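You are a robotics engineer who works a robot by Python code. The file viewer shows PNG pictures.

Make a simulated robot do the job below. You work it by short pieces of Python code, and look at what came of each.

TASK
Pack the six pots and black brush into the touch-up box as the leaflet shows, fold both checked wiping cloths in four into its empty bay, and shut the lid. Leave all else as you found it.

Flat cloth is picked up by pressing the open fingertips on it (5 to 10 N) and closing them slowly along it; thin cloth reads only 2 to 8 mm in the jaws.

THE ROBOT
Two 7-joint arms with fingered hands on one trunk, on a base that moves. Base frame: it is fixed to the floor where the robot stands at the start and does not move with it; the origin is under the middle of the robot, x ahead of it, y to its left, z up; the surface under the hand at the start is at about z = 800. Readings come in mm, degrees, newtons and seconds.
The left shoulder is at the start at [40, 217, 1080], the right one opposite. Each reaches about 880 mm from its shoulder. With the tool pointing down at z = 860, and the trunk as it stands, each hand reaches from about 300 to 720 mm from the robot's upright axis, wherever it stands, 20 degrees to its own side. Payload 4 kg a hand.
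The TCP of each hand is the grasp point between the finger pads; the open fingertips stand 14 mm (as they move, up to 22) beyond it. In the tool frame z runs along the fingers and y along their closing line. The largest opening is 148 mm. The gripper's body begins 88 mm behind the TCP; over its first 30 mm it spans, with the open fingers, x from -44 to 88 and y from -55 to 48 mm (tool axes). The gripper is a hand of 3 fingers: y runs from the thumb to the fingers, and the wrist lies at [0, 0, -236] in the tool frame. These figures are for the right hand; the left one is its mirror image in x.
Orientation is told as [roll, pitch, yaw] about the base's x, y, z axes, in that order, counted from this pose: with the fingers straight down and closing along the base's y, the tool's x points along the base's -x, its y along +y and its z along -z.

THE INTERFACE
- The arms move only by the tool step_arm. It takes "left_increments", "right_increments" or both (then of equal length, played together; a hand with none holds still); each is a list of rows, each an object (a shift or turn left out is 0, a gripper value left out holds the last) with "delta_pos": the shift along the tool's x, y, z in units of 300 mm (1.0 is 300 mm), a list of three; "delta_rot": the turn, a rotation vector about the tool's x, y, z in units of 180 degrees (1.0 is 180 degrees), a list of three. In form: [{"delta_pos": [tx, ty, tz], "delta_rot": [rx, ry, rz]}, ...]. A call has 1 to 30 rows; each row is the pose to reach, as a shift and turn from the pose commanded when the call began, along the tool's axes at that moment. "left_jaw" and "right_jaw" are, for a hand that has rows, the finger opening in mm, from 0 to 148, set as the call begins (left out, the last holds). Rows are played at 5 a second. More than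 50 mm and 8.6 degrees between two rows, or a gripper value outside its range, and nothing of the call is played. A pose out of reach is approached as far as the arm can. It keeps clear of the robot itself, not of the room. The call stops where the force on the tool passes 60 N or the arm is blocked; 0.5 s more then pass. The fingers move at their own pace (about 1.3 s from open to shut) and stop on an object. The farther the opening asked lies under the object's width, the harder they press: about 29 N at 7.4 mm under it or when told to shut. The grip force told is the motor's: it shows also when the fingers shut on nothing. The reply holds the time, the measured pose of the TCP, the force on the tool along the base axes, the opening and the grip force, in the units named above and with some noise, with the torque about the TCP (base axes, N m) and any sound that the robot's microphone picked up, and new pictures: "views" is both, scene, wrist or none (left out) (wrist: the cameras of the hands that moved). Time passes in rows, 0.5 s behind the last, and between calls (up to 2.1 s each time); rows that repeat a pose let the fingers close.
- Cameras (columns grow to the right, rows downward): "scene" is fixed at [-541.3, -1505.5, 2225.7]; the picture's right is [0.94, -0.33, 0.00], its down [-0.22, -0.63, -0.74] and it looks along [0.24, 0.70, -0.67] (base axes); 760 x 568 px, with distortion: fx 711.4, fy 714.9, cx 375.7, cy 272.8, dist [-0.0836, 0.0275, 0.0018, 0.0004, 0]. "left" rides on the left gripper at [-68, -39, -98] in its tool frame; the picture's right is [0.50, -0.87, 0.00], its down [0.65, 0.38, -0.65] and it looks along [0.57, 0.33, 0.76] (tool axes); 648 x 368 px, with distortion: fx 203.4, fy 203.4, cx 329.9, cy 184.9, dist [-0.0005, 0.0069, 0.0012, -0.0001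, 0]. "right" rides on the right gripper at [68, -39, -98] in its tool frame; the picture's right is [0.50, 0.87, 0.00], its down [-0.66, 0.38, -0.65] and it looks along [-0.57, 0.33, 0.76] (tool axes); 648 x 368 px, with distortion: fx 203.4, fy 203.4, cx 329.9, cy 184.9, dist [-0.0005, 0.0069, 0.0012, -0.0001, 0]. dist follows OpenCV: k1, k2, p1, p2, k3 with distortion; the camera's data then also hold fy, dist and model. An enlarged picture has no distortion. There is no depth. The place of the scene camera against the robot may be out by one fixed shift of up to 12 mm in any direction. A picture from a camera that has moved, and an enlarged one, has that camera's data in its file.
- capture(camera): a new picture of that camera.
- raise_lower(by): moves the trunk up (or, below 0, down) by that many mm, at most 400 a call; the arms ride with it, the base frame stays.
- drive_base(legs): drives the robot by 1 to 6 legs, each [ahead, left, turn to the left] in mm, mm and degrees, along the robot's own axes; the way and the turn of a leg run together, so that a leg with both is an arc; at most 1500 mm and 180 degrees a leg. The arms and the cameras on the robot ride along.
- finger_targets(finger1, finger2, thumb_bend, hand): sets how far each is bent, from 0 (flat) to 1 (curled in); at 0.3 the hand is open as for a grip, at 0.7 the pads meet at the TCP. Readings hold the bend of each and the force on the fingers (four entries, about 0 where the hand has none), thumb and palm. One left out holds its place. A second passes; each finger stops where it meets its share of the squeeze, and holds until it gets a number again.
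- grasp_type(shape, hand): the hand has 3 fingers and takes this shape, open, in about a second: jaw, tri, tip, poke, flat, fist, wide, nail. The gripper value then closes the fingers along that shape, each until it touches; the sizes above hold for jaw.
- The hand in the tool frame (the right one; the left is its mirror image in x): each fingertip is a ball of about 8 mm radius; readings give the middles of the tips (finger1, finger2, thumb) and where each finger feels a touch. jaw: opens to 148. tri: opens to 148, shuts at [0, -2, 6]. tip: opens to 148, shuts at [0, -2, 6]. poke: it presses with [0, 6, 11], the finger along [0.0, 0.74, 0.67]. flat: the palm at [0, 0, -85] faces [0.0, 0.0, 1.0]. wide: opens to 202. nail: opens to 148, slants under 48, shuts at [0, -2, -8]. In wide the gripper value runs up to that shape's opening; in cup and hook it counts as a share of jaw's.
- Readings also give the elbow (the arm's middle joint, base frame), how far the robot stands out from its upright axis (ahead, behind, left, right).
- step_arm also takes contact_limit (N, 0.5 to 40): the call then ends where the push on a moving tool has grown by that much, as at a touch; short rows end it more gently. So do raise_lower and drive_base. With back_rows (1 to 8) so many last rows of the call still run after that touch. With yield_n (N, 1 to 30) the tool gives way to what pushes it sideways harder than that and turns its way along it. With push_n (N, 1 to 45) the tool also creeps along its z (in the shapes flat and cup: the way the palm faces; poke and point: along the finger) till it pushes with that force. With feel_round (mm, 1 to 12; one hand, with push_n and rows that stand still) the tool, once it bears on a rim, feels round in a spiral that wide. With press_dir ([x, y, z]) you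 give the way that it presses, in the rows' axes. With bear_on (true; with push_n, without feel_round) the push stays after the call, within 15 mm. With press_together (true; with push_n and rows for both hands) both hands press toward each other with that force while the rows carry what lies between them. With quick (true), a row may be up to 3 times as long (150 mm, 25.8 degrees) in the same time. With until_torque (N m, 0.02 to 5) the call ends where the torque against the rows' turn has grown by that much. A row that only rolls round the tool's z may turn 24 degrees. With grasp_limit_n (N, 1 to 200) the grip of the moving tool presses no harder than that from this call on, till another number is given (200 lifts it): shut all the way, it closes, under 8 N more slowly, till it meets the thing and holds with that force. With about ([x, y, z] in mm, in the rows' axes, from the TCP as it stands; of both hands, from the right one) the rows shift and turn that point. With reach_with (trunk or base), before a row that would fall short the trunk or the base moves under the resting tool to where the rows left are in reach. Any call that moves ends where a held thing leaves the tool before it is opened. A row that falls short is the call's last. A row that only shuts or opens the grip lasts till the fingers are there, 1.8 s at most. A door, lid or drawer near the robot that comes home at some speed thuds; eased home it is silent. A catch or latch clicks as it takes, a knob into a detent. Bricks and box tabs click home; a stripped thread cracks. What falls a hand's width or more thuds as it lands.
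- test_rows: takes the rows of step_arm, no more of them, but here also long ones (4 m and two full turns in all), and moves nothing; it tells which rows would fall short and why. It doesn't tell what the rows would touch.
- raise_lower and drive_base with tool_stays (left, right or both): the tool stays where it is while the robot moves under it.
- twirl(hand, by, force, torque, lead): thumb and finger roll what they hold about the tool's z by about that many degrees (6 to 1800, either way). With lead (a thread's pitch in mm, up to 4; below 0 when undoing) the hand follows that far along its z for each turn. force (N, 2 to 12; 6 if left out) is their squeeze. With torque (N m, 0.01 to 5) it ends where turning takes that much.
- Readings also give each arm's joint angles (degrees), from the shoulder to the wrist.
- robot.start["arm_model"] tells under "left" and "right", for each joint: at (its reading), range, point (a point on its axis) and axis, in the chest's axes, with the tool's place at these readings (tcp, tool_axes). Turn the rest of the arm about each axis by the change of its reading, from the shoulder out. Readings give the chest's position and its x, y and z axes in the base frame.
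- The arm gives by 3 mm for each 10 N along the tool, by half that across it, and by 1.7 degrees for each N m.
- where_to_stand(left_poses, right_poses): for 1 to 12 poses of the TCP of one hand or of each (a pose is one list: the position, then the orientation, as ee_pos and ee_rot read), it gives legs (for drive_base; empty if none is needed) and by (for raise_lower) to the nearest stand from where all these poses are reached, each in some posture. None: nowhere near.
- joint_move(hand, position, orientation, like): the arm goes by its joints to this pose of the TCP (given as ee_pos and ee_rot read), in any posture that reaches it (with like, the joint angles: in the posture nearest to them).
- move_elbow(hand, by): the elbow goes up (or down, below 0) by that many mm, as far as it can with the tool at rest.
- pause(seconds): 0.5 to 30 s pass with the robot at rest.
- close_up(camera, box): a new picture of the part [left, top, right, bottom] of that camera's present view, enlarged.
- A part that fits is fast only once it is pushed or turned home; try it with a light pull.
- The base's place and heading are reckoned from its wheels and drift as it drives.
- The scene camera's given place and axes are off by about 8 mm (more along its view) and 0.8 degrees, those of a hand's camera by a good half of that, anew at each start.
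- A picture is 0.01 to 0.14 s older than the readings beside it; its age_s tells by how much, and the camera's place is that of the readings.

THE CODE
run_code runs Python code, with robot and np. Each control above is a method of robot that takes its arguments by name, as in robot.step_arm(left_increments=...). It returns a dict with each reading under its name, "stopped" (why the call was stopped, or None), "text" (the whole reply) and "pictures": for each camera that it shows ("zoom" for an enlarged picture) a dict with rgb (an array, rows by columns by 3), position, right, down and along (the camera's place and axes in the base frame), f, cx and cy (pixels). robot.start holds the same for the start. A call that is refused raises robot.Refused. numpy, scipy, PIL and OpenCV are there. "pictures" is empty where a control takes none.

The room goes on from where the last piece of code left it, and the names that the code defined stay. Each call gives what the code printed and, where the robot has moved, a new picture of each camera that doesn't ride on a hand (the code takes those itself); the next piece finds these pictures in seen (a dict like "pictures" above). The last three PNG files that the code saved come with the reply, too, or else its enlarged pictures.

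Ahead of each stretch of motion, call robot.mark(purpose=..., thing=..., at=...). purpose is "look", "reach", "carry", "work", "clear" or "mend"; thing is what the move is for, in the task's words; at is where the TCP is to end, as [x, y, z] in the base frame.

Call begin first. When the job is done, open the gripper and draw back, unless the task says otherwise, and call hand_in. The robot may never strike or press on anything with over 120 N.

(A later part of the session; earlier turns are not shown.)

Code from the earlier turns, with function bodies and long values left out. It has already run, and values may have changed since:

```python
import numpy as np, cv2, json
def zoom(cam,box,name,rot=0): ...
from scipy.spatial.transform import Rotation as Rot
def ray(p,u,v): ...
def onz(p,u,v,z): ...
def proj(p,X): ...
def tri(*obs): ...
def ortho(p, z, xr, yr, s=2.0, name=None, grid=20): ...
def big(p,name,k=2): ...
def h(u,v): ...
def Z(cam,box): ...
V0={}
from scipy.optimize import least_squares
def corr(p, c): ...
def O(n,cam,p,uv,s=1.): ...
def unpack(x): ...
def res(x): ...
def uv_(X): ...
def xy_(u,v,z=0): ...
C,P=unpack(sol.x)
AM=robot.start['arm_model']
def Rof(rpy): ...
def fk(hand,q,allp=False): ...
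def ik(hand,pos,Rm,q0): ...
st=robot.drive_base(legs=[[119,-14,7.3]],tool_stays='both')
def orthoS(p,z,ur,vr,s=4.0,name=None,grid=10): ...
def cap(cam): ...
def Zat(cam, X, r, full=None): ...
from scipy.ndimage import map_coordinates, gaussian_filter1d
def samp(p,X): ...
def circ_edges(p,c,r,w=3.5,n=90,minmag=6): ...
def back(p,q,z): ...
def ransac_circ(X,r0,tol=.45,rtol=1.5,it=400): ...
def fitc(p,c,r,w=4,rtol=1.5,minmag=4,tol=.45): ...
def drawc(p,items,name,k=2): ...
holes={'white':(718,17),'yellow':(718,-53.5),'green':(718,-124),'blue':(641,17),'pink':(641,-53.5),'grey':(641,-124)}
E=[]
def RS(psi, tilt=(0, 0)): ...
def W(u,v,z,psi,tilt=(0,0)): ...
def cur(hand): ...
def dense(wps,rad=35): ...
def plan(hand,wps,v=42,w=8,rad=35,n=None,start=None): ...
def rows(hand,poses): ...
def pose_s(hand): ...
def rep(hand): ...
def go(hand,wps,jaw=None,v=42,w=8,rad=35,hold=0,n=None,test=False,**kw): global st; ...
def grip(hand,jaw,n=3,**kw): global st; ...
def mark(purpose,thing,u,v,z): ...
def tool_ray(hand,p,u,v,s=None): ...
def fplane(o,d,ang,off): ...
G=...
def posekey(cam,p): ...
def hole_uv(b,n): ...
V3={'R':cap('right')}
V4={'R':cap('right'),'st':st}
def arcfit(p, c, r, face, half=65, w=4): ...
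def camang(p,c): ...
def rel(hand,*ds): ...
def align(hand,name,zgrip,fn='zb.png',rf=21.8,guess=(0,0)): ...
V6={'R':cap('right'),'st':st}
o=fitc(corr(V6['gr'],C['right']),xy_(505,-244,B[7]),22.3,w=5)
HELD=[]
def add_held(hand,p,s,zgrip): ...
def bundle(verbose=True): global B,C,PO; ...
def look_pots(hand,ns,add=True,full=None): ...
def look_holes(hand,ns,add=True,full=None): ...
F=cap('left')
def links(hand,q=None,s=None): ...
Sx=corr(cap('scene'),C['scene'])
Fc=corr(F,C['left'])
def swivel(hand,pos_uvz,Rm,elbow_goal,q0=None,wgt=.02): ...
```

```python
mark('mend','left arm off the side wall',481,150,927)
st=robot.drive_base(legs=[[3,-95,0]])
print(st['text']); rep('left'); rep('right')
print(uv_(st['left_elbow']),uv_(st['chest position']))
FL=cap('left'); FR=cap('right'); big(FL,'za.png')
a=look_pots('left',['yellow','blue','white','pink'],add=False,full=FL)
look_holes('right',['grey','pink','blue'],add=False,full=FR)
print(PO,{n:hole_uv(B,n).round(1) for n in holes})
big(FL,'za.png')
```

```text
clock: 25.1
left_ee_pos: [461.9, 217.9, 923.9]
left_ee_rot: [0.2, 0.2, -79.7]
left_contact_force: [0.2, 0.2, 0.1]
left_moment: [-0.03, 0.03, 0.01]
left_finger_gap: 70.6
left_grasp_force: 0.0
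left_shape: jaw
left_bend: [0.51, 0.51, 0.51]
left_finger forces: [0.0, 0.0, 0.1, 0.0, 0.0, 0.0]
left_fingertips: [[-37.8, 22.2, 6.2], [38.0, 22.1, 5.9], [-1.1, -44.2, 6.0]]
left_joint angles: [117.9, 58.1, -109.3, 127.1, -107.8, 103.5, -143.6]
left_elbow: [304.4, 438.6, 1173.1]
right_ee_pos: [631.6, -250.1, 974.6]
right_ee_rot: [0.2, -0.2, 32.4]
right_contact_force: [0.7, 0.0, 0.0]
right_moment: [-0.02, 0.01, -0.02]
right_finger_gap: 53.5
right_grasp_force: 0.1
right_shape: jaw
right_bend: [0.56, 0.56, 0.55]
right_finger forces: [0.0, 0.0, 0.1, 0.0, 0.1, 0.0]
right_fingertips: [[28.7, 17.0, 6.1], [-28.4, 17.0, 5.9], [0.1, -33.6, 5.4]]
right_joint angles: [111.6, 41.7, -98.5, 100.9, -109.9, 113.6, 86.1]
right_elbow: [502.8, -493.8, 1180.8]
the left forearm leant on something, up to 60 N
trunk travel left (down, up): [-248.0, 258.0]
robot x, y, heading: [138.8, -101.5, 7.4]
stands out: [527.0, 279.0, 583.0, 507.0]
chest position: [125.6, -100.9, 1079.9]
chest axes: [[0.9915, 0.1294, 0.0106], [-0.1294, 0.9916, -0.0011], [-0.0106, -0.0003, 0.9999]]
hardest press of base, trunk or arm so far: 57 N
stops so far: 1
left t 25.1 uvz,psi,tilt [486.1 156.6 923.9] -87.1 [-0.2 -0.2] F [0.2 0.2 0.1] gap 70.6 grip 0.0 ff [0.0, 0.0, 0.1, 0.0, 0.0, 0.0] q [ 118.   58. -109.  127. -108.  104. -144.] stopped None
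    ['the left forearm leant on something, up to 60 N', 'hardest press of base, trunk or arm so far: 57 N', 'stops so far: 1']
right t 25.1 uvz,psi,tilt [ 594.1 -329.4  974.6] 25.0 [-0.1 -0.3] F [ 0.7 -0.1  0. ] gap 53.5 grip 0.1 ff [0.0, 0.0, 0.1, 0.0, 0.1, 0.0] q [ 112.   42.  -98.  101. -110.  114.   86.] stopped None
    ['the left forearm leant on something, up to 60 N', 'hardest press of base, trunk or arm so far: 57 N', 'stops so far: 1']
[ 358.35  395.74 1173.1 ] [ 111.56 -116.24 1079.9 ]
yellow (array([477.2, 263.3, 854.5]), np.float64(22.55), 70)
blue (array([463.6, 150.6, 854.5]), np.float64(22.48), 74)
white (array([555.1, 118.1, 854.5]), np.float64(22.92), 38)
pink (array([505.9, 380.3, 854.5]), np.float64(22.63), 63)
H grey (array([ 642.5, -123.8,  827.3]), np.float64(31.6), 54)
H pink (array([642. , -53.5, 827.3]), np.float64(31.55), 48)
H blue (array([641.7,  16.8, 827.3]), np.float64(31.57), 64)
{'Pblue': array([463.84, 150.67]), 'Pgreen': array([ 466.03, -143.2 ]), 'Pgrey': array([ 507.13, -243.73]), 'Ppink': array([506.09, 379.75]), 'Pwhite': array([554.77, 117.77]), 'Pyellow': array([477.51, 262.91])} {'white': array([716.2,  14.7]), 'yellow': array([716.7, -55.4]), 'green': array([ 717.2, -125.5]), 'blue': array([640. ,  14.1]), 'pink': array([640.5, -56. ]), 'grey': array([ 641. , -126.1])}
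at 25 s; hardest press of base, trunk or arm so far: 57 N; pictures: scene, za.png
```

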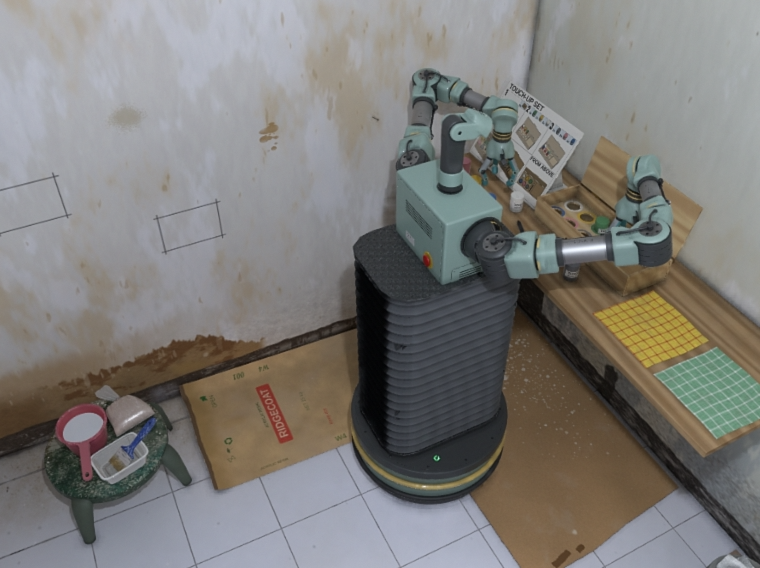

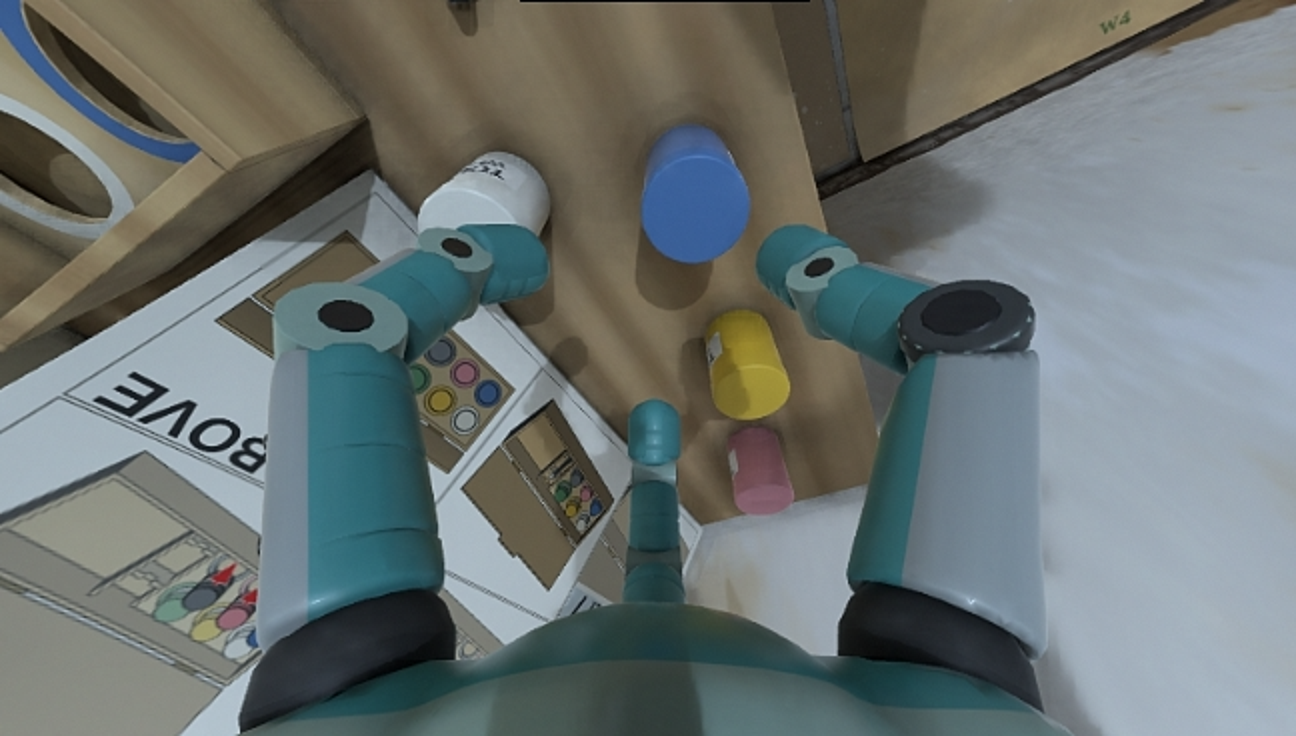

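```python
Fc=corr(FL,C['left']); print('leaf corner',uv_(onz(Fc,*h(375,171),801)),'box FL bottom',uv_(onz(Fc,*h(365,117),801)),'box FL top',uv_(onz(Fc,*h(231,171),877)))
print('box FL top tri',uv_(tri((Fc,*h(231,171)),(corr(V6['R'],C['right']),*h(851,508)))[0]), tri((Fc,*h(231,171)),(corr(V6['R'],C['right']),*h(851,508)))[1])
print('leafTR',uv_(onz(corr(V0['r_leaf'],C['right']),*h(542,652),1069)))
print('back wall',uv_(onz(corr(V6['R'],C['right']),*h(60,148),800)))
OBB={}
def obb(name,c,half,R=np.eye(3)): OBB[name]=(np.array(c,float),np.array(half,float),R)
def slab(name,a,b,v0,v1,t):
    a=np.array(a,float);b=np.array(b,float); d=b-a; Ln=np.linalg.norm(d); d/=Ln; m=(a+b)/2
    obb(name,(m[0],(v0+v1)/2,m[1]),(Ln/2,abs(v1-v0)/2,t/2),np.array([[d[0],0,-d[1]],[0,1,0],[d[1],0,d[0]]]))
def aab(name,u0,u1,v0,v1,z0,z1): obb(name,((u0+u1)/2,(v0+v1)/2,(z0+z1)/2),((u1-u0)/2,(v1-v0)/2,(z1-z0)/2))
slab('leaflet',(604,800),(752,1069),64,495,6); slab('lid',(772,877),(821,1050),-384,60,8)
aab('sidewall',-2000,1000,546,900,0,3000); aab('backwall',875,1200,-2000,600,0,3000)
aab('front',591,598,-384,59,800,877); aab('back',758,765,-384,59,800,877); aab('leftw',591,765,52,59,800,877); aab('rightw',591,765,-384,-377,800,877); aab('divider',598,758,-224,-218,800,848)
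aab('shelf',408,880,-900,494,770,800)
def hand_spheres(hand,gap):
    rt=gap/2+8-1; sg=1 if hand=='right' else -1; out=[]
    for ang,isth in [(30,0),(150,0),(-90,1)]:
        e=np.array([np.cos(np.radians(ang)),np.sin(np.radians(ang)),0])
        r1=np.interp(rt,[8,28,44,82],[20,37.3,50.7,76]) if isth else np.interp(rt,[8,28,44,82],[29,46.7,57.8,78]); r2=np.interp(rt,[8,28,44,82],[45,58,64,67])
        J=[e*rt+[0,0,6],e*r1+[0,0,-11],e*r2+[0,0,-42],e*35+[0,0,-88]]
        for i in range(3):
            for t in (0,.33,.66): out.append((J[i]*(1-t)+J[i+1]*t,8.5 if i==0 else 10.5,'finger'))
    out+=[(np.array([0,0,-112.]),49,'palm'),(np.array([0,0,-160.]),36,'neck'),(np.array([0,0,-236.]),60,'wrist'),(np.array([72.*sg,-41,-104]),22,'cam')]
    return out
def dist(X,skip=()):
    best=(1e9,None)
    for n,(c,hf,R) in OBB.items():
        if n in skip: continue
        d=np.linalg.norm(np.maximum(np.abs(R.T@(X-c))-hf,0))
        if d<best[0]: best=(d,n)
    return best
def check(hand,wps,gap=45,pot=0,skip=(),arm=True,**kw):
    ps=plan(hand,wps,**kw); A=np.array(st['chest axes']).T; c=np.array(st['chest position']); q=np.array(st[hand+'_joint angles'],float); worst={}
    lo,hi=np.array(AM[hand]['range']).T; qs=[]
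    for p,R in ps:
        sp=[(uv_(p+R@x),r,n) for x,r,n in hand_spheres(hand,gap)]
        if pot: sp+=[(uv_(p)+[22*np.cos(a),22*np.sin(a),-pot],0,'pot') for a in np.arange(8)*np.pi/4]
        if arm:
            q3=q[2]; q0=np.clip(q,lo+1.1,hi-1.1)
            f=lambda q_: np.concatenate([fk(hand,q_)[0]-A.T@(p-c),300*Rot.from_matrix(fk(hand,q_)[1]@(A.T@R).T).as_rotvec(),.003*(q_-q0),[.05*(q_[2]+103)]])
            s=least_squares(f,q0,bounds=(lo+1,hi-1),max_nfev=20); q=s.x; qs.append(np.r_[q,np.linalg.norm(s.fun[:6])]); Lk=links(hand,q)
            sp+=[(Lk[3]*(1-t)+Lk[5]*t,62 if t==0 else 50,'forearm') for t in (0,.25,.5,.75)]+[(Lk[1]*(1-t)+Lk[3]*t,50,'upper') for t in (.5,.75)]
        for X,r,n in sp:
            d,o=dist(X,skip); d-=r
            if d<worst.get((n,o),(1e9,))[0]: worst[(n,o)]=(round(d,1),uv_(p).round())
    print(len(ps),'rows;',[(k,v) for k,v in sorted(worst.items(),key=lambda kv:kv[1][0]) if v[0]<30])
    if arm: qs=np.array(qs); print(' q min',qs.min(0).round(),'\n q max',qs.max(0).round(),'\n q end',qs[-1].round(),'elbow',Lk[3].round())
y=PO['Pyellow']
check('left',[W(*y,915,-90),W(*y,852,-90)],gap=72)
check('left',[W(*y,915,-90),W(*y,852,-90),W(*y,950,-90),W(570,20,950,-90),W(717,-55,950,-90),W(717,-55,858,-90)],gap=45,pot=52,skip=('shelf',))
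```

```text
leaf corner [604.93  76.13 801.  ] box FL bottom [588.5   58.08 801.  ] box FL top [594.22  58.59 877.  ]
box FL top tri [594.73  58.08 875.  ] [1.1, 1.1]
leafTR [ 743.56   59.99 1069.  ]
back wall [ 866.27 -447.77  800.  ]
6 rows; []
 q min [ 103.   63. -103.  125. -122.  107. -169.    0.] 
 q max [ 114.   77. -103.  129. -111.  115. -147.    0.] 
 q end [ 103.   77. -103.  126. -122.  107. -166.    0.] elbow [ 271.  451. 1096.]
19 rows; [(('finger', 'back'), (np.float64(5.0), array([717., -55., 858.]))), (('pot', 'back'), (np.float64(19.0), array([717., -55., 899.]))), (('finger', 'lid'), (np.float64(20.1), array([717., -55., 871.]))), (('pot', 'front'), (np.float64(21.0), array([572.,  28., 950.]))), (('palm', 'lid'), (np.float64(25.3), array([717., -55., 858.]))), (('pot', 'leftw'), (np.float64(27.1), array([553.,  65., 950.])))]
 q min [  98.   11. -109.   64. -121.  100. -171.    0.] 
 q max [ 123.   77. -103.  129. -103.  118. -140.    0.] 
 q end [  98.   11. -103.   65. -109.  100. -159.    0.] elbow [ 524.  145. 1121.]
at 25 s; hardest press of base, trunk or arm so far: 57 N; pictures: none, as the robot has not moved
```

```python
slab('leaflet',(604,800),(752,1069),70,495,6); aab('backwall',866,1200,-2000,600,0,3000)
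mark('reach','yellow pot',477.3,263.2,852)
go('left',[W(477.3,263.2,905,-70),W(477.3,263.2,852,-70)],v=35,rad=35)
print(uv_(st['left_elbow']))
F=cap('left'); a=look_pots('left',['yellow'],add=False,full=F); big(F,'za.png')
```

```text
left t 27.6 uvz,psi,tilt [480.1 261.5 853.3] -70.2 [-0.  -0.2] F [-0.2 -0.2  0.1] gap 70.6 grip 0.1 ff [0.1, 0.0, 0.0, 0.0, 0.1, 0.1] q [ 113.   74. -116.  123. -118.  101. -144.] stopped None
    ["left joints allow a turn about the tool's z of: [30.0, -320.0]", 'hardest press of base, trunk or arm so far: 57 N', 'stops so far: 1']
[ 283.38  445.01 1117.3 ]
yellow (array([477.9, 263.2, 854.5]), np.float64(22.53), 81)
at 28 s; hardest press of base, trunk or arm so far: 57 N; pictures: scene, za.png
```

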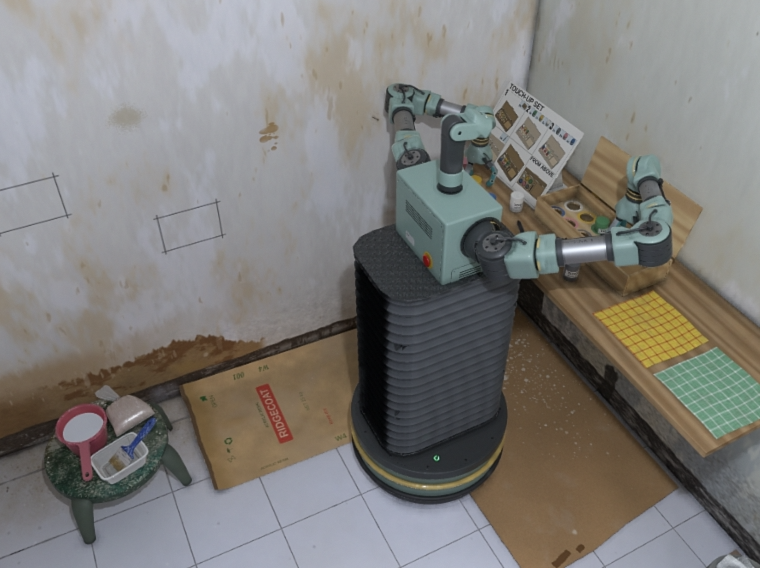

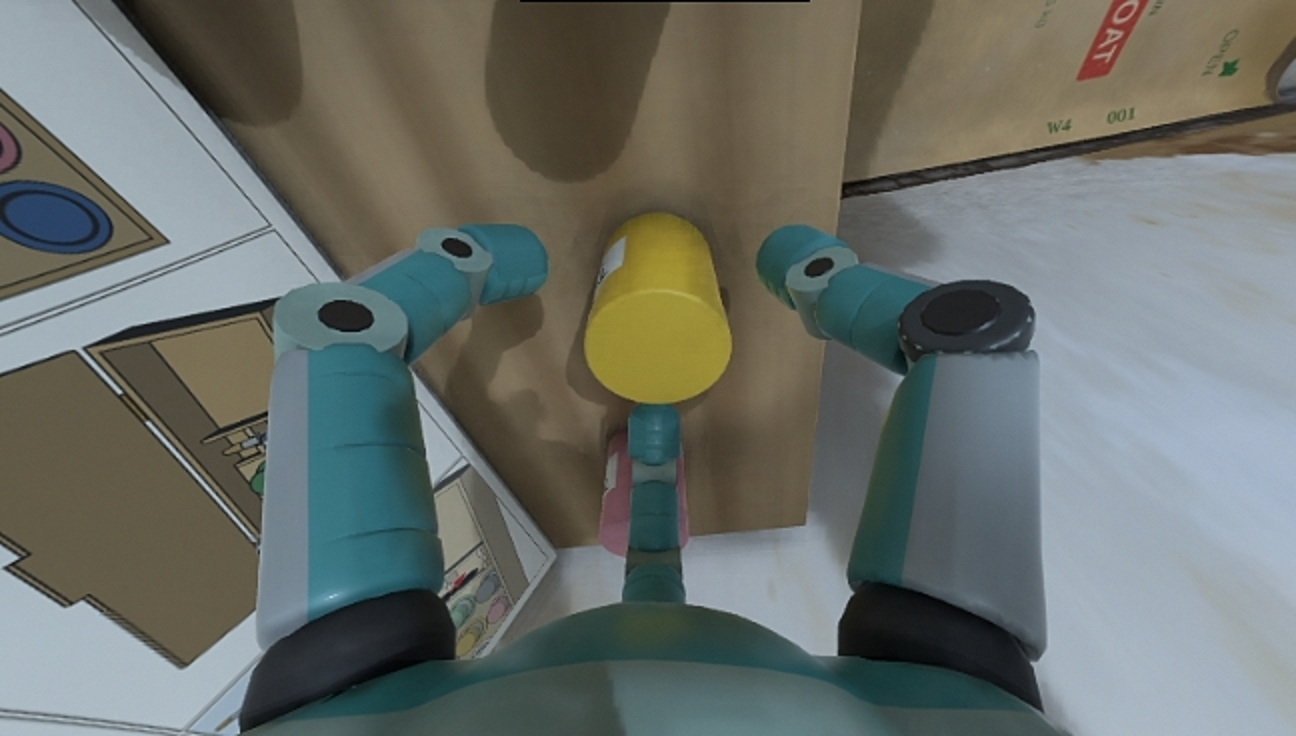

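```python
def close_on(hand,d,jaw=30,n=3,lim=14):
    global st
    p,R=cur(hand); ps=[(p+xy_(*d),R)]*n
    st=robot.step_arm(**{hand+'_increments':rows(hand,ps),hand+'_jaw':float(jaw)},grasp_limit_n=lim); rep(hand); print('   tips',st[hand+'_fingertips'])
close_on('left',(-2.0,1.5,-1))
zg=st['left_ee_pos'][2]; F=cap('left'); p=Zat('left',xy_(477.9,263.2,855),34,F); add_held('left',p,st,zg)
if 40<st['left_finger_gap']<46:
    hu,hv=hole_uv(B,'yellow')+[1,1.5]
    mark('carry','yellow pot',hu,hv,858)
    go('left',[W(478,263,950,-72),W(570,20,952,-82),W(hu,hv,952,-90),W(hu,hv,888,-90)],v=40,rad=40,hold=1)
    F=cap('left'); look_holes('left',['pink','blue','white'],add=False,full=F); big(F,'za.png')
    d,p=align('left','yellow',zg)
```

```text
left t 28.8 uvz,psi,tilt [477.5 264.  851. ] -70.2 [-0.  -0.2] F [0.4 0.  0.4] gap 38.4 grip 13.2 ff [10.8, 10.2, 0.0, 0.1, 11.2, 0.1] q [ 113.   74. -116.  124. -118.  101. -144.] stopped None
    ["left joints allow a turn about the tool's z of: [30.0, -320.0]", 'hardest press of base, trunk or arm so far: 57 N', 'stops so far: 1']
   tips [[-25.1, 14.4, 6.3], [23.8, 13.9, 5.8], [-0.2, -25.2, 5.5]]
held top - tcp [2.8  2.42 2.77] 0.08990989805870164
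at 29 s; hardest press of base, trunk or arm so far: 57 N; pictures: scene, 122_zoom.png
```

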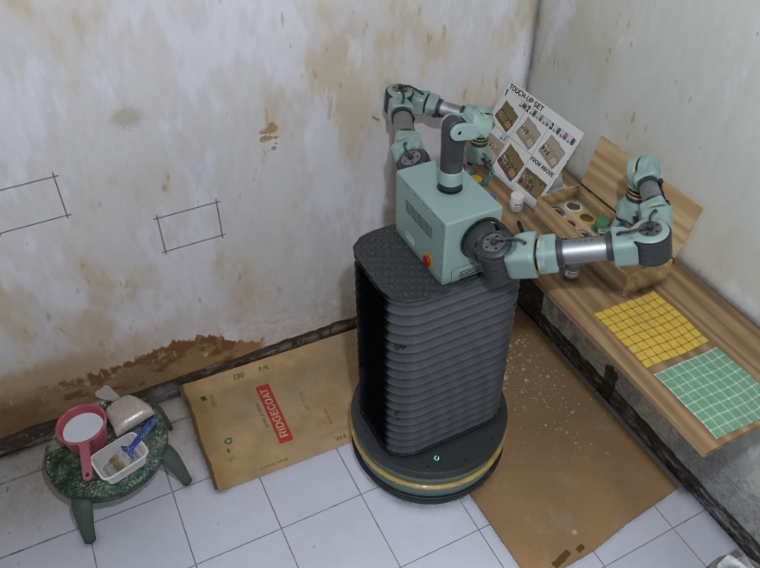

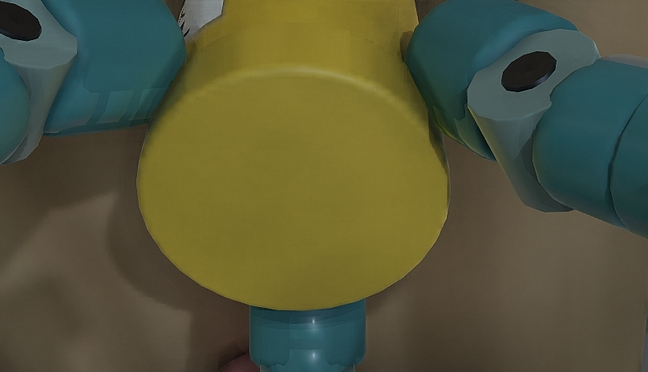

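```python
def tipc(hand,s=None):
    s=s or st; T=np.array(s[hand+'_fingertips']); a=T[:,:2]; c=np.linalg.solve(np.c_[2*a,np.ones(3)],(a**2).sum(1))[:2]
    return Rof(s[hand+'_ee_rot'])@np.r_[c,0]
c_,p_,q_,t_,z_=HELD.pop(); HELD.append((c_,p_,q_,t_+tipc('left'),z_)); print(uv_(tipc('left')))
hu,hv=hole_uv(B,'yellow')+[1,1.5]-[2,1.5]
mark('carry','yellow pot',hu,hv,858)
go('left',[W(478,263,950,-72),W(570,20,952,-82),W(hu,hv,952,-90),W(hu,hv,888,-90)],v=40,rad=40,hold=1)
F=cap('left'); look_holes('left',['pink','blue','white'],add=False,full=F); big(F,'za.png')
d,p=align('left','yellow',zg,guess=(0,0)); print(uv_(tipc('left')))
big(F,'za.png')
```

```text
[ 2.21 -0.03  0.  ]
left t 32.7 uvz,psi,tilt [715.4 -57.1 888.4] -89.7 [-0.3 -0.1] F [ 0.   0.1 -0.9] gap 38.2 grip 14.4 ff [13.3, 12.0, 0.0, 0.1, 13.0, 0.0] q [ 102.   10. -108.   61. -102.   99. -162.] stopped None
    ["left joints allow a turn about the tool's z of: [10.0, -350.0]", 'hardest press of base, trunk or arm so far: 57 N', 'stops so far: 1']
H pink (array([639.6, -56.2, 827.3]), np.float64(31.73), 79)
H blue (array([638.9,  14. , 827.3]), np.float64(31.28), 35)
H white (array([716.3,  15.5, 827.3]), np.float64(31.27), 35)
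tcp [715.4  -57.12 888.4 ] top [720.18 -54.5  891.17] 0.09 foot [717.11 -54.14 837.17] 0.32 46 ring [716.19 -56.36 827.27] 0.1 64
ring-foot [-0.92 -2.22 -9.91] ring-tcp [  0.79   0.75 -61.13]
[2.04 0.29 0.01]
at 33 s; hardest press of base, trunk or arm so far: 57 N; pictures: scene, zb.png, za.png
```

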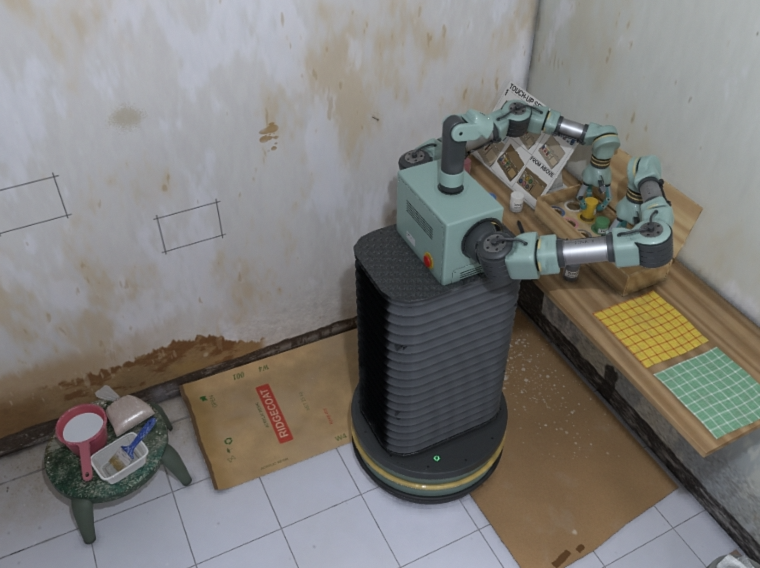

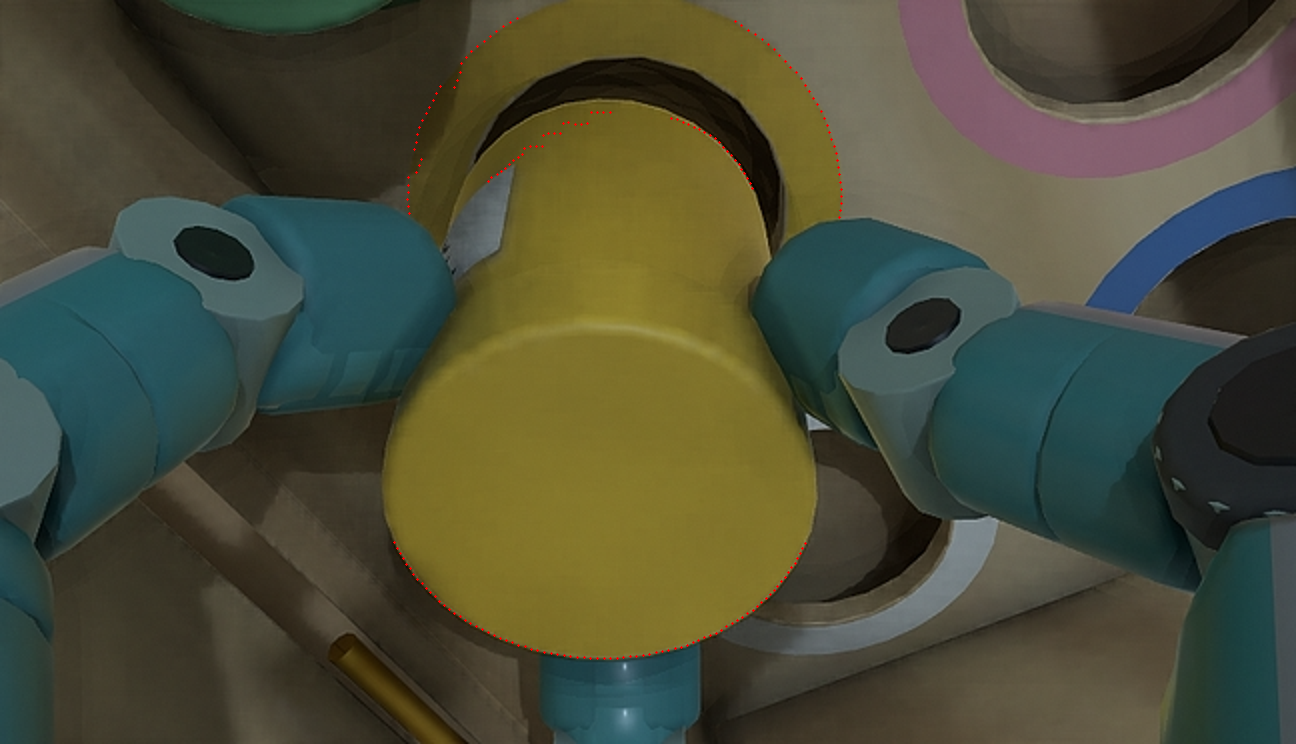

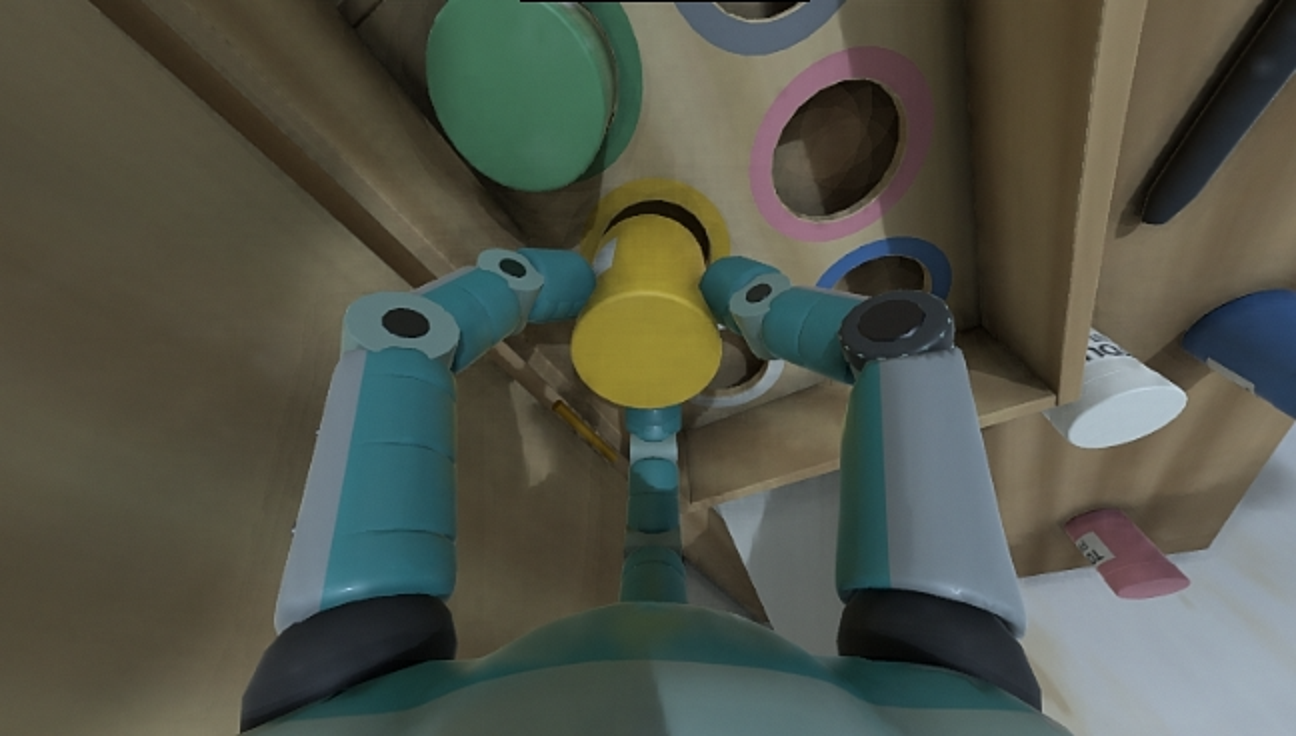

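```python
def footfit(p,c,r,face,half=48,w=6):
    c=np.array(c,float)
    for w_ in (w,2.0):
        ph=np.radians(face+np.linspace(-half,half,49)); rr=np.arange(-w_,w_+.01,.1)+r
        X=c+np.stack([np.cos(ph)[:,None]*rr,np.sin(ph)[:,None]*rr,0*ph[:,None]*rr],-1)
        s,q,ok=samp(p,X); g=-gaussian_filter1d(s.max(2),2.5,axis=1,order=1)*10; Q=[]
        for i in range(len(ph)):
            if not ok[i].all(): continue
            pk=[k for k in range(2,len(rr)-2) if g[i,k]>=g[i,k-1] and g[i,k]>g[i,k+1] and g[i,k]>max(18,.22*g[i].max())]
            if pk: Q.append(q[i,pk[-1]])
        Q=np.array(Q); Xb=back(p,Q,c[2])
        best=min((least_squares(lambda x:(np.linalg.norm(Xb[:,:2]-x,axis=1)-r)/.2,c[:2]+d0,loss='cauchy') for d0 in [(0,0),(2,0),(-2,0),(0,2),(0,-2)]),key=lambda s:s.cost); c[:2]=best.x
    return c,Q,float(np.median(np.abs(best.fun))*.2)
def align(hand,name,zgrip,fn='zb.png',rf=22.0):
    tcp,Rt=cur(hand); full=cap(hand); zb=tcp[2]-(zgrip-800.)
    hc=xy_(*hole_uv(B,name),B[5]); ax=tcp+tipc(hand)
    p=Zat(hand,[hc,[tcp[0],tcp[1],zb+55]],43,full); pc=corr(p,C[hand]); a=camang(pc,tcp)
    ct,q2,e2=arcfit(pc,[ax[0],ax[1],zb+54],22.4,a+180,80)
    cb,q1,e1=footfit(pc,[ax[0],ax[1],zb],rf,a)
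    ch,q3,e3=arcfit(pc,hc,B[6],a,90,w=3.5)
    print('tcp',uv_(tcp),'axis',uv_(ax),'top',uv_(ct),round(e2,2),'foot',uv_(cb),round(e1,2),len(q1),'ring',uv_(ch),round(e3,2),len(q3)); print('ring-foot',uv_(ch-cb),'ring-top',uv_(ch-ct))
    drawc(p,[q1,q2,q3],fn); return uv_(ch-cb)[:2],p
d,p=align('left','yellow',zg)
```

```text
tcp [715.4  -57.12 888.4 ] axis [717.44 -56.83 888.41] top [720.09 -54.63 891.4 ] 0.1 foot [718.55 -57.15 837.4 ] 0.02 49 ring [716.22 -56.3  827.27] 0.07 90
ring-foot [ -2.33   0.86 -10.13] ring-top [ -3.87  -1.67 -64.13]
at 33 s; hardest press of base, trunk or arm so far: 57 N; pictures: zb.png
```

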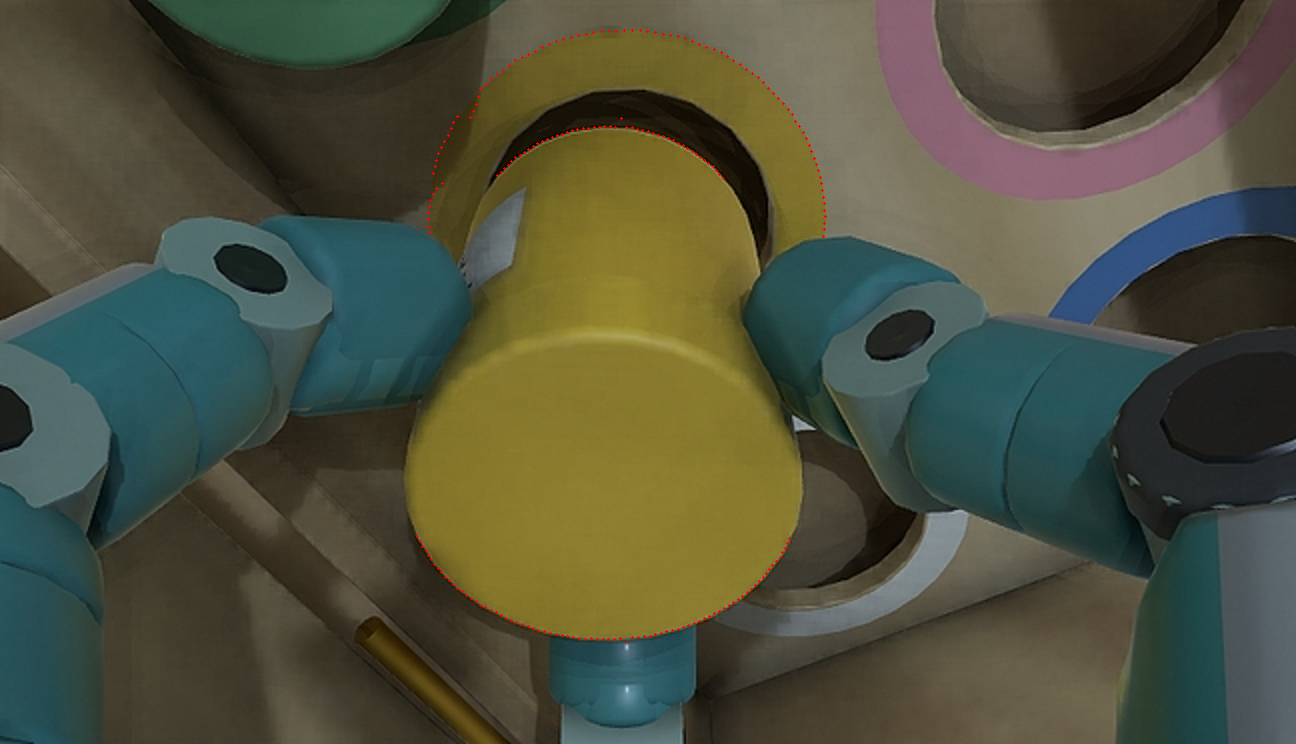

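```python
def insert(hand,d,zend,lim=5):
    p,R=cur(hand); dz=zend-p[2]
    global st
    zs=[-1.5,-4]+list(np.arange(-7,dz,-4))+[dz]
    ps=[(p+xy_(d[0],d[1],z),R) for z in zs]
    st=robot.step_arm(**{hand+'_increments':rows(hand,ps)},contact_limit=lim); rep(hand)
insert('left',(-2.4,0.7),zg+4.5)
big(cap('left'),'za.png')
```

```text
left t 35.1 uvz,psi,tilt [713.1 -55.9 856.3] -89.7 [-0.3 -0.1] F [0.7 0.3 0.2] gap 38.4 grip 14.1 ff [14.6, 13.0, 0.0, 0.0, 13.0, 0.0] q [  99.   10. -108.   63. -104.   96. -159.] stopped None
    ["left joints allow a turn about the tool's z of: [10.0, -350.0]", 'hardest press of base, trunk or arm so far: 57 N', 'stops so far: 1']
at 35 s; hardest press of base, trunk or arm so far: 57 N; pictures: scene, za.png
```

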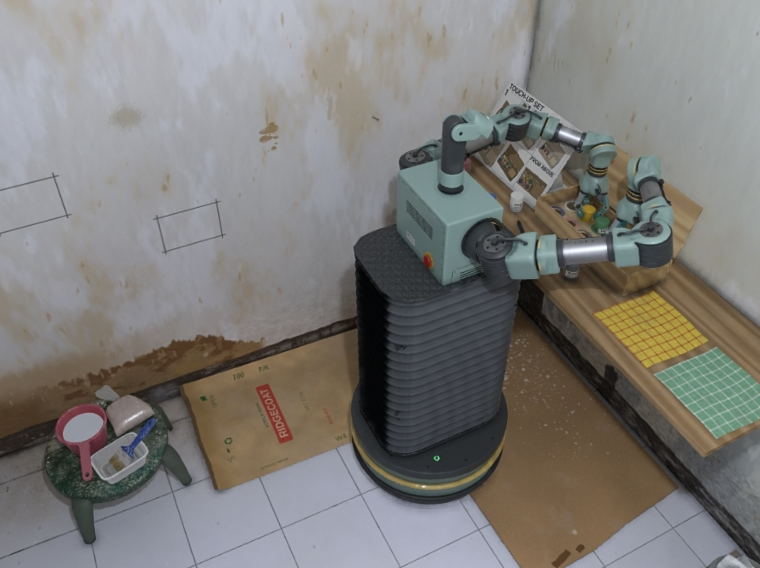

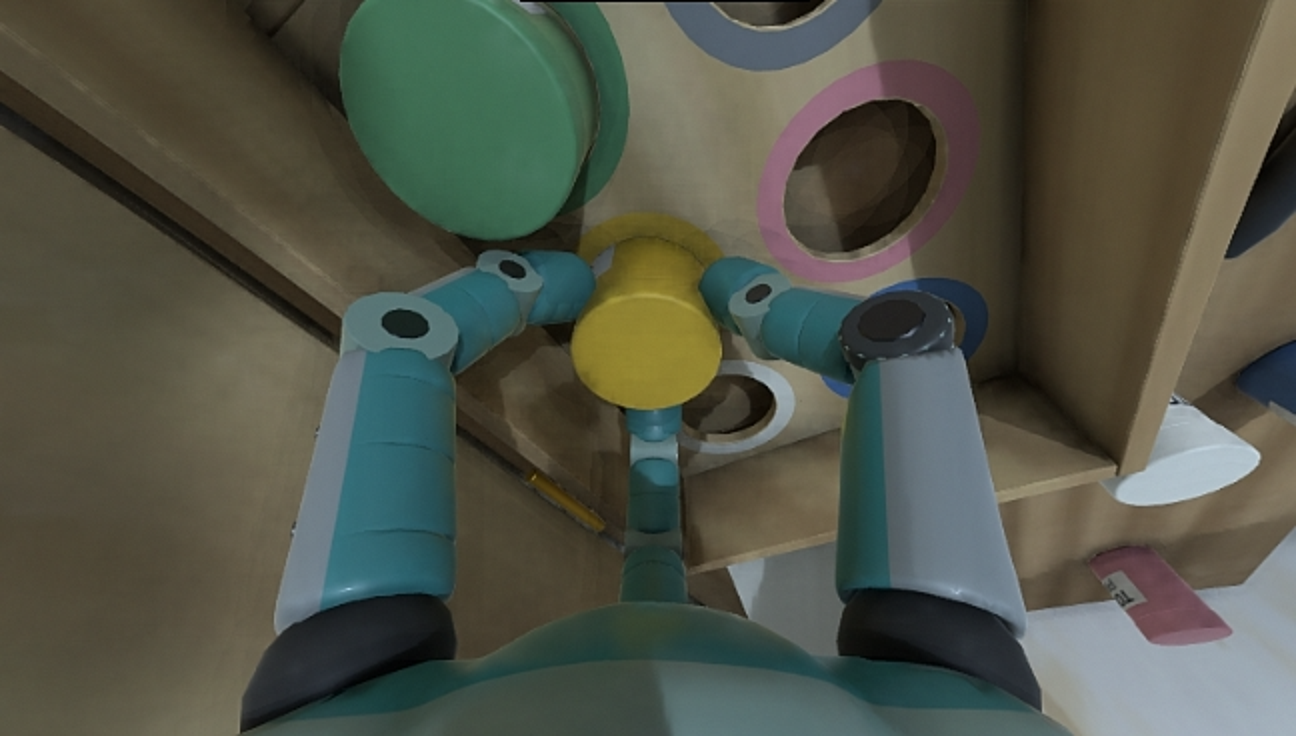

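```python
hw=hole_uv(B,'white')
for psi,tl in [(-100,(0,0)),(-100,(-8,-9)),(-98,(-7,-11)),(-95,(-5,-12)),(-105,(-9,-9))]:
    for z in (857,863):
        print(psi,tl,z); check('left',[W(*hw,900,psi,tl),W(*hw,z,psi,tl)],gap=48,skip=('shelf',),n=3)
```

```text
-100 (0, 0) 857
3 rows; [(('finger', 'leftw'), (np.float64(-10.5), array([716.,  15., 857.]))), (('palm', 'leaflet'), (np.float64(6.8), array([716.,  14., 883.]))), (('finger', 'back'), (np.float64(7.7), array([714., -29., 873.]))), (('wrist', 'leaflet'), (np.float64(8.3), array([716.,  15., 857.]))), (('finger', 'lid'), (np.float64(8.7), array([716.,  15., 857.]))), (('neck', 'leaflet'), (np.float64(19.4), array([716.,  15., 857.])))]
 q min [ 100.   15. -119.   69. -109.   89. -171.    0.] 
 q max [ 109.   20. -103.   71.  -91.  101. -163.    1.] 
 q end [ 100.   20. -107.   71. -105.   96. -171.    0.] elbow [ 511.  200. 1133.]
-100 (0, 0) 863
3 rows; [(('finger', 'leftw'), (np.float64(-10.5), array([716.,  15., 863.]))), (('palm', 'leaflet'), (np.float64(7.4), array([716.,  15., 863.]))), (('finger', 'back'), (np.float64(7.6), array([714., -30., 872.]))), (('finger', 'lid'), (np.float64(10.3), array([716.,  15., 863.]))), (('wrist', 'leaflet'), (np.float64(10.6), array([716.,  15., 863.]))), (('neck', 'leaflet'), (np.float64(19.7), array([716.,  15., 863.])))]
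 q min [ 100.   15. -119.   69. -109.   89. -171.    0.] 
 q max [ 109.   20. -103.   71.  -91.  101. -163.    2.] 
 q end [ 102.   20. -109.   71. -103.   95. -171.    0.] elbow [ 510.  198. 1141.]
-100 (-8, -9) 857
3 rows; [(('finger', 'leftw'), (np.float64(-7.9), array([716.,  15., 857.]))), (('finger', 'back'), (np.float64(10.8), array([714., -27., 874.]))), (('finger', 'lid'), (np.float64(18.2), array([716.,  15., 857.]))), (('palm', 'leaflet'), (np.float64(23.8), array([716.,  15., 857.])))]
 q min [  98.   15. -103.   72. -124.  102. -164.    0.] 
 q max [ 102.   20. -103.   80. -114.  105. -160.    0.] 
 q end [  98.   20. -103.   80. -124.  103. -162.    0.] elbow [ 513.  196. 1123.]
-100 (-8, -9) 863
3 rows; [(('finger', 'leftw'), (np.float64(-3.1), array([716.,  15., 863.]))), (('finger', 'back'), (np.float64(10.4), array([714., -28., 874.]))), (('finger', 'lid'), (np.float64(17.5), array([716.,  15., 863.]))), (('palm', 'leaflet'), (np.float64(23.8), array([716.,  15., 863.])))]
 q min [  99.   15. -103.   72. -124.  102. -164.    0.] 
 q max [ 102.   20. -103.   80. -114.  105. -160.    0.] 
 q end [  99.   20. -103.   80. -124.  103. -163.    0.] elbow [ 513.  196. 1127.]
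-98 (-7, -11) 857
3 rows; [(('finger', 'leftw'), (np.float64(-7.9), array([716.,  15., 857.]))), (('finger', 'back'), (np.float64(11.3), array([714., -27., 874.]))), (('finger', 'lid'), (np.float64(19.2), array([716.,  15., 857.]))), (('palm', 'leaflet'), (np.float64(27.7), array([716.,  15., 857.])))]
 q min [  98.   14. -103.   71. -125.  103. -164.    0.] 
 q max [ 101.   18. -103.   78. -115.  108. -160.    0.] 
 q end [  98.   18. -103.   78. -125.  106. -162.    0.] elbow [ 516.  187. 1122.]
-98 (-7, -11) 863
3 rows; [(('finger', 'leftw'), (np.float64(-2.9), array([716.,  15., 863.]))), (('finger', 'back'), (np.float64(10.9), array([714., -28., 874.]))), (('finger', 'lid'), (np.float64(18.6), array([716.,  15., 863.]))), (('palm', 'leaflet'), (np.float64(27.6), array([716.,  15., 863.])))]
 q min [  99.   14. -103.   71. -125.  103. -165.    0.] 
 q max [ 102.   18. -103.   78. -114.  108. -160.    0.] 
 q end [  99.   18. -103.   78. -125.  106. -163.    0.] elbow [ 515.  187. 1126.]
-95 (-5, -12) 857
3 rows; [(('finger', 'leftw'), (np.float64(-8.9), array([716.,  15., 857.]))), (('finger', 'back'), (np.float64(10.3), array([716.,  15., 857.]))), (('finger', 'lid'), (np.float64(19.9), array([716.,  15., 857.]))), (('palm', 'leaflet'), (np.float64(29.9), array([716.,  15., 857.])))]
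 q min [  98.   14. -103.   70. -125.  104. -164.    0.] 
 q max [ 101.   17. -103.   75. -115.  110. -160.    0.] 
 q end [  98.   17. -103.   75. -125.  108. -163.    0.] elbow [ 518.  178. 1121.]
-95 (-5, -12) 863
3 rows; [(('finger', 'leftw'), (np.float64(-4.1), array([716.,  15., 863.]))), (('finger', 'back'), (np.float64(10.8), array([716.,  15., 863.]))), (('finger', 'lid'), (np.float64(21.5), array([716.,  15., 863.]))), (('palm', 'leaflet'), (np.float64(29.7), array([716.,  15., 863.])))]
 q min [  99.   14. -103.   70. -125.  104. -165.    0.] 
 q max [ 101.   17. -103.   75. -114.  111. -160.    0.] 
 q end [  99.   17. -103.   75. -125.  109. -163.    0.] elbow [ 518.  178. 1125.]
-105 (-9, -9) 857
3 rows; [(('finger', 'leftw'), (np.float64(-4.9), array([716.,  15., 857.]))), (('finger', 'back'), (np.float64(9.3), array([714., -28., 873.]))), (('finger', 'lid'), (np.float64(15.5), array([716.,  15., 857.]))), (('palm', 'leaflet'), (np.float64(23.8), array([716.,  15., 857.])))]
 q min [  98.   15. -103.   72. -125.  102. -168.    0.] 
 q max [ 102.   20. -103.   81. -114.  104. -161.    0.] 
 q end [  98.   20. -103.   81. -125.  102. -166.    0.] elbow [ 513.  199. 1124.]
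-105 (-9, -9) 863
3 rows; [(('finger', 'leftw'), (np.float64(-1.3), array([716.,  15., 863.]))), (('finger', 'back'), (np.float64(9.0), array([714., -29., 873.]))), (('finger', 'lid'), (np.float64(14.9), array([716.,  15., 863.]))), (('palm', 'leaflet'), (np.float64(23.8), array([716.,  15., 863.])))]
 q min [  99.   15. -103.   72. -124.  102. -168.    0.] 
 q max [ 102.   20. -103.   81. -114.  104. -161.    0.] 
 q end [  99.   20. -103.   81. -124.  103. -167.    0.] elbow [ 512.  199. 1128.]
at 35 s; hardest press of base, trunk or arm so far: 57 N; pictures: none, as the robot has not moved
```

```python
def Wt(u,v,z,psi,T,rel=330):
    a=np.radians(psi+rel); return W(u,v,z,psi,(T*np.cos(a),T*np.sin(a)))
w_=PO['Pwhite']
path=[W(713,-56,925,-90),Wt(w_[0]-4,w_[1]-8,925,-90,13)]
check('left',path+[Wt(*w_,848,-90,13)],gap=66,skip=('shelf',))
mark('clear','yellow pot',713,-56,925)
grip('left',53,n=2)
mark('reach','white pot',*w_,848)
go('left',[W(713,-56,935,-90),Wt(610,20,940,-90,8),Wt(w_[0]-4,w_[1]-6,905,-90,13)],v=40,rad=35)
F=cap('left'); a=look_pots('left',['white','blue'],add=False,full=F); big(F,'za.png')
```

```text
11 rows; [(('finger', 'front'), (np.float64(-1.0), array([555., 118., 848.]))), (('finger', 'leaflet'), (np.float64(1.2), array([639.,  19., 925.]))), (('finger', 'leftw'), (np.float64(3.1), array([555., 118., 848.]))), (('finger', 'back'), (np.float64(7.7), array([713., -56., 872.]))), (('finger', 'lid'), (np.float64(22.1), array([713., -56., 872.])))]
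 q min [  99.   12. -103.   66. -132.  101. -160.    0.] 
 q max [ 111.   44. -103.  123. -107.  113. -137.    0.] 
 q end [ 100.   44. -103.  123. -132.  111. -137.    0.] elbow [ 442.  334. 1120.]
left t 37.3 uvz,psi,tilt [713.9 -53.  856. ] -89.7 [-0.3 -0. ] F [0.8 0.3 0. ] gap 53.3 grip 0.1 ff [0.0, 0.0, 0.1, 0.1, 0.0, 0.0] q [  99.   10. -108.   63. -104.   96. -159.] stopped None
    ["left joints allow a turn about the tool's z of: [10.0, -350.0]", 'hardest press of base, trunk or arm so far: 57 N', 'stops so far: 1']
   tips [[-28.7, 17.0, 6.7], [30.2, 17.4, 6.2], [-0.4, -34.4, 5.6]]
left t 39.7 uvz,psi,tilt [551.8 111.6 904.1] -90.2 [ -6.2 -11. ] F [ 0.3 -0.3  1.5] gap 53.4 grip 0.0 ff [0.0, 0.0, 0.0, 0.0, 0.0, 0.0] q [ 116.   41. -114.  120. -116.  101. -136.] stopped None
    ["left joints allow a turn about the tool's z of: [40.0, -340.0]", 'hardest press of base, trunk or arm so far: 57 N', 'stops so far: 1']
white (array([554.7, 119.9, 854.5]), np.float64(22.37), 79)
blue (array([463.9, 153.1, 854.5]), np.float64(22.42), 85)
at 40 s; hardest press of base, trunk or arm so far: 57 N; pictures: scene, za.png
```

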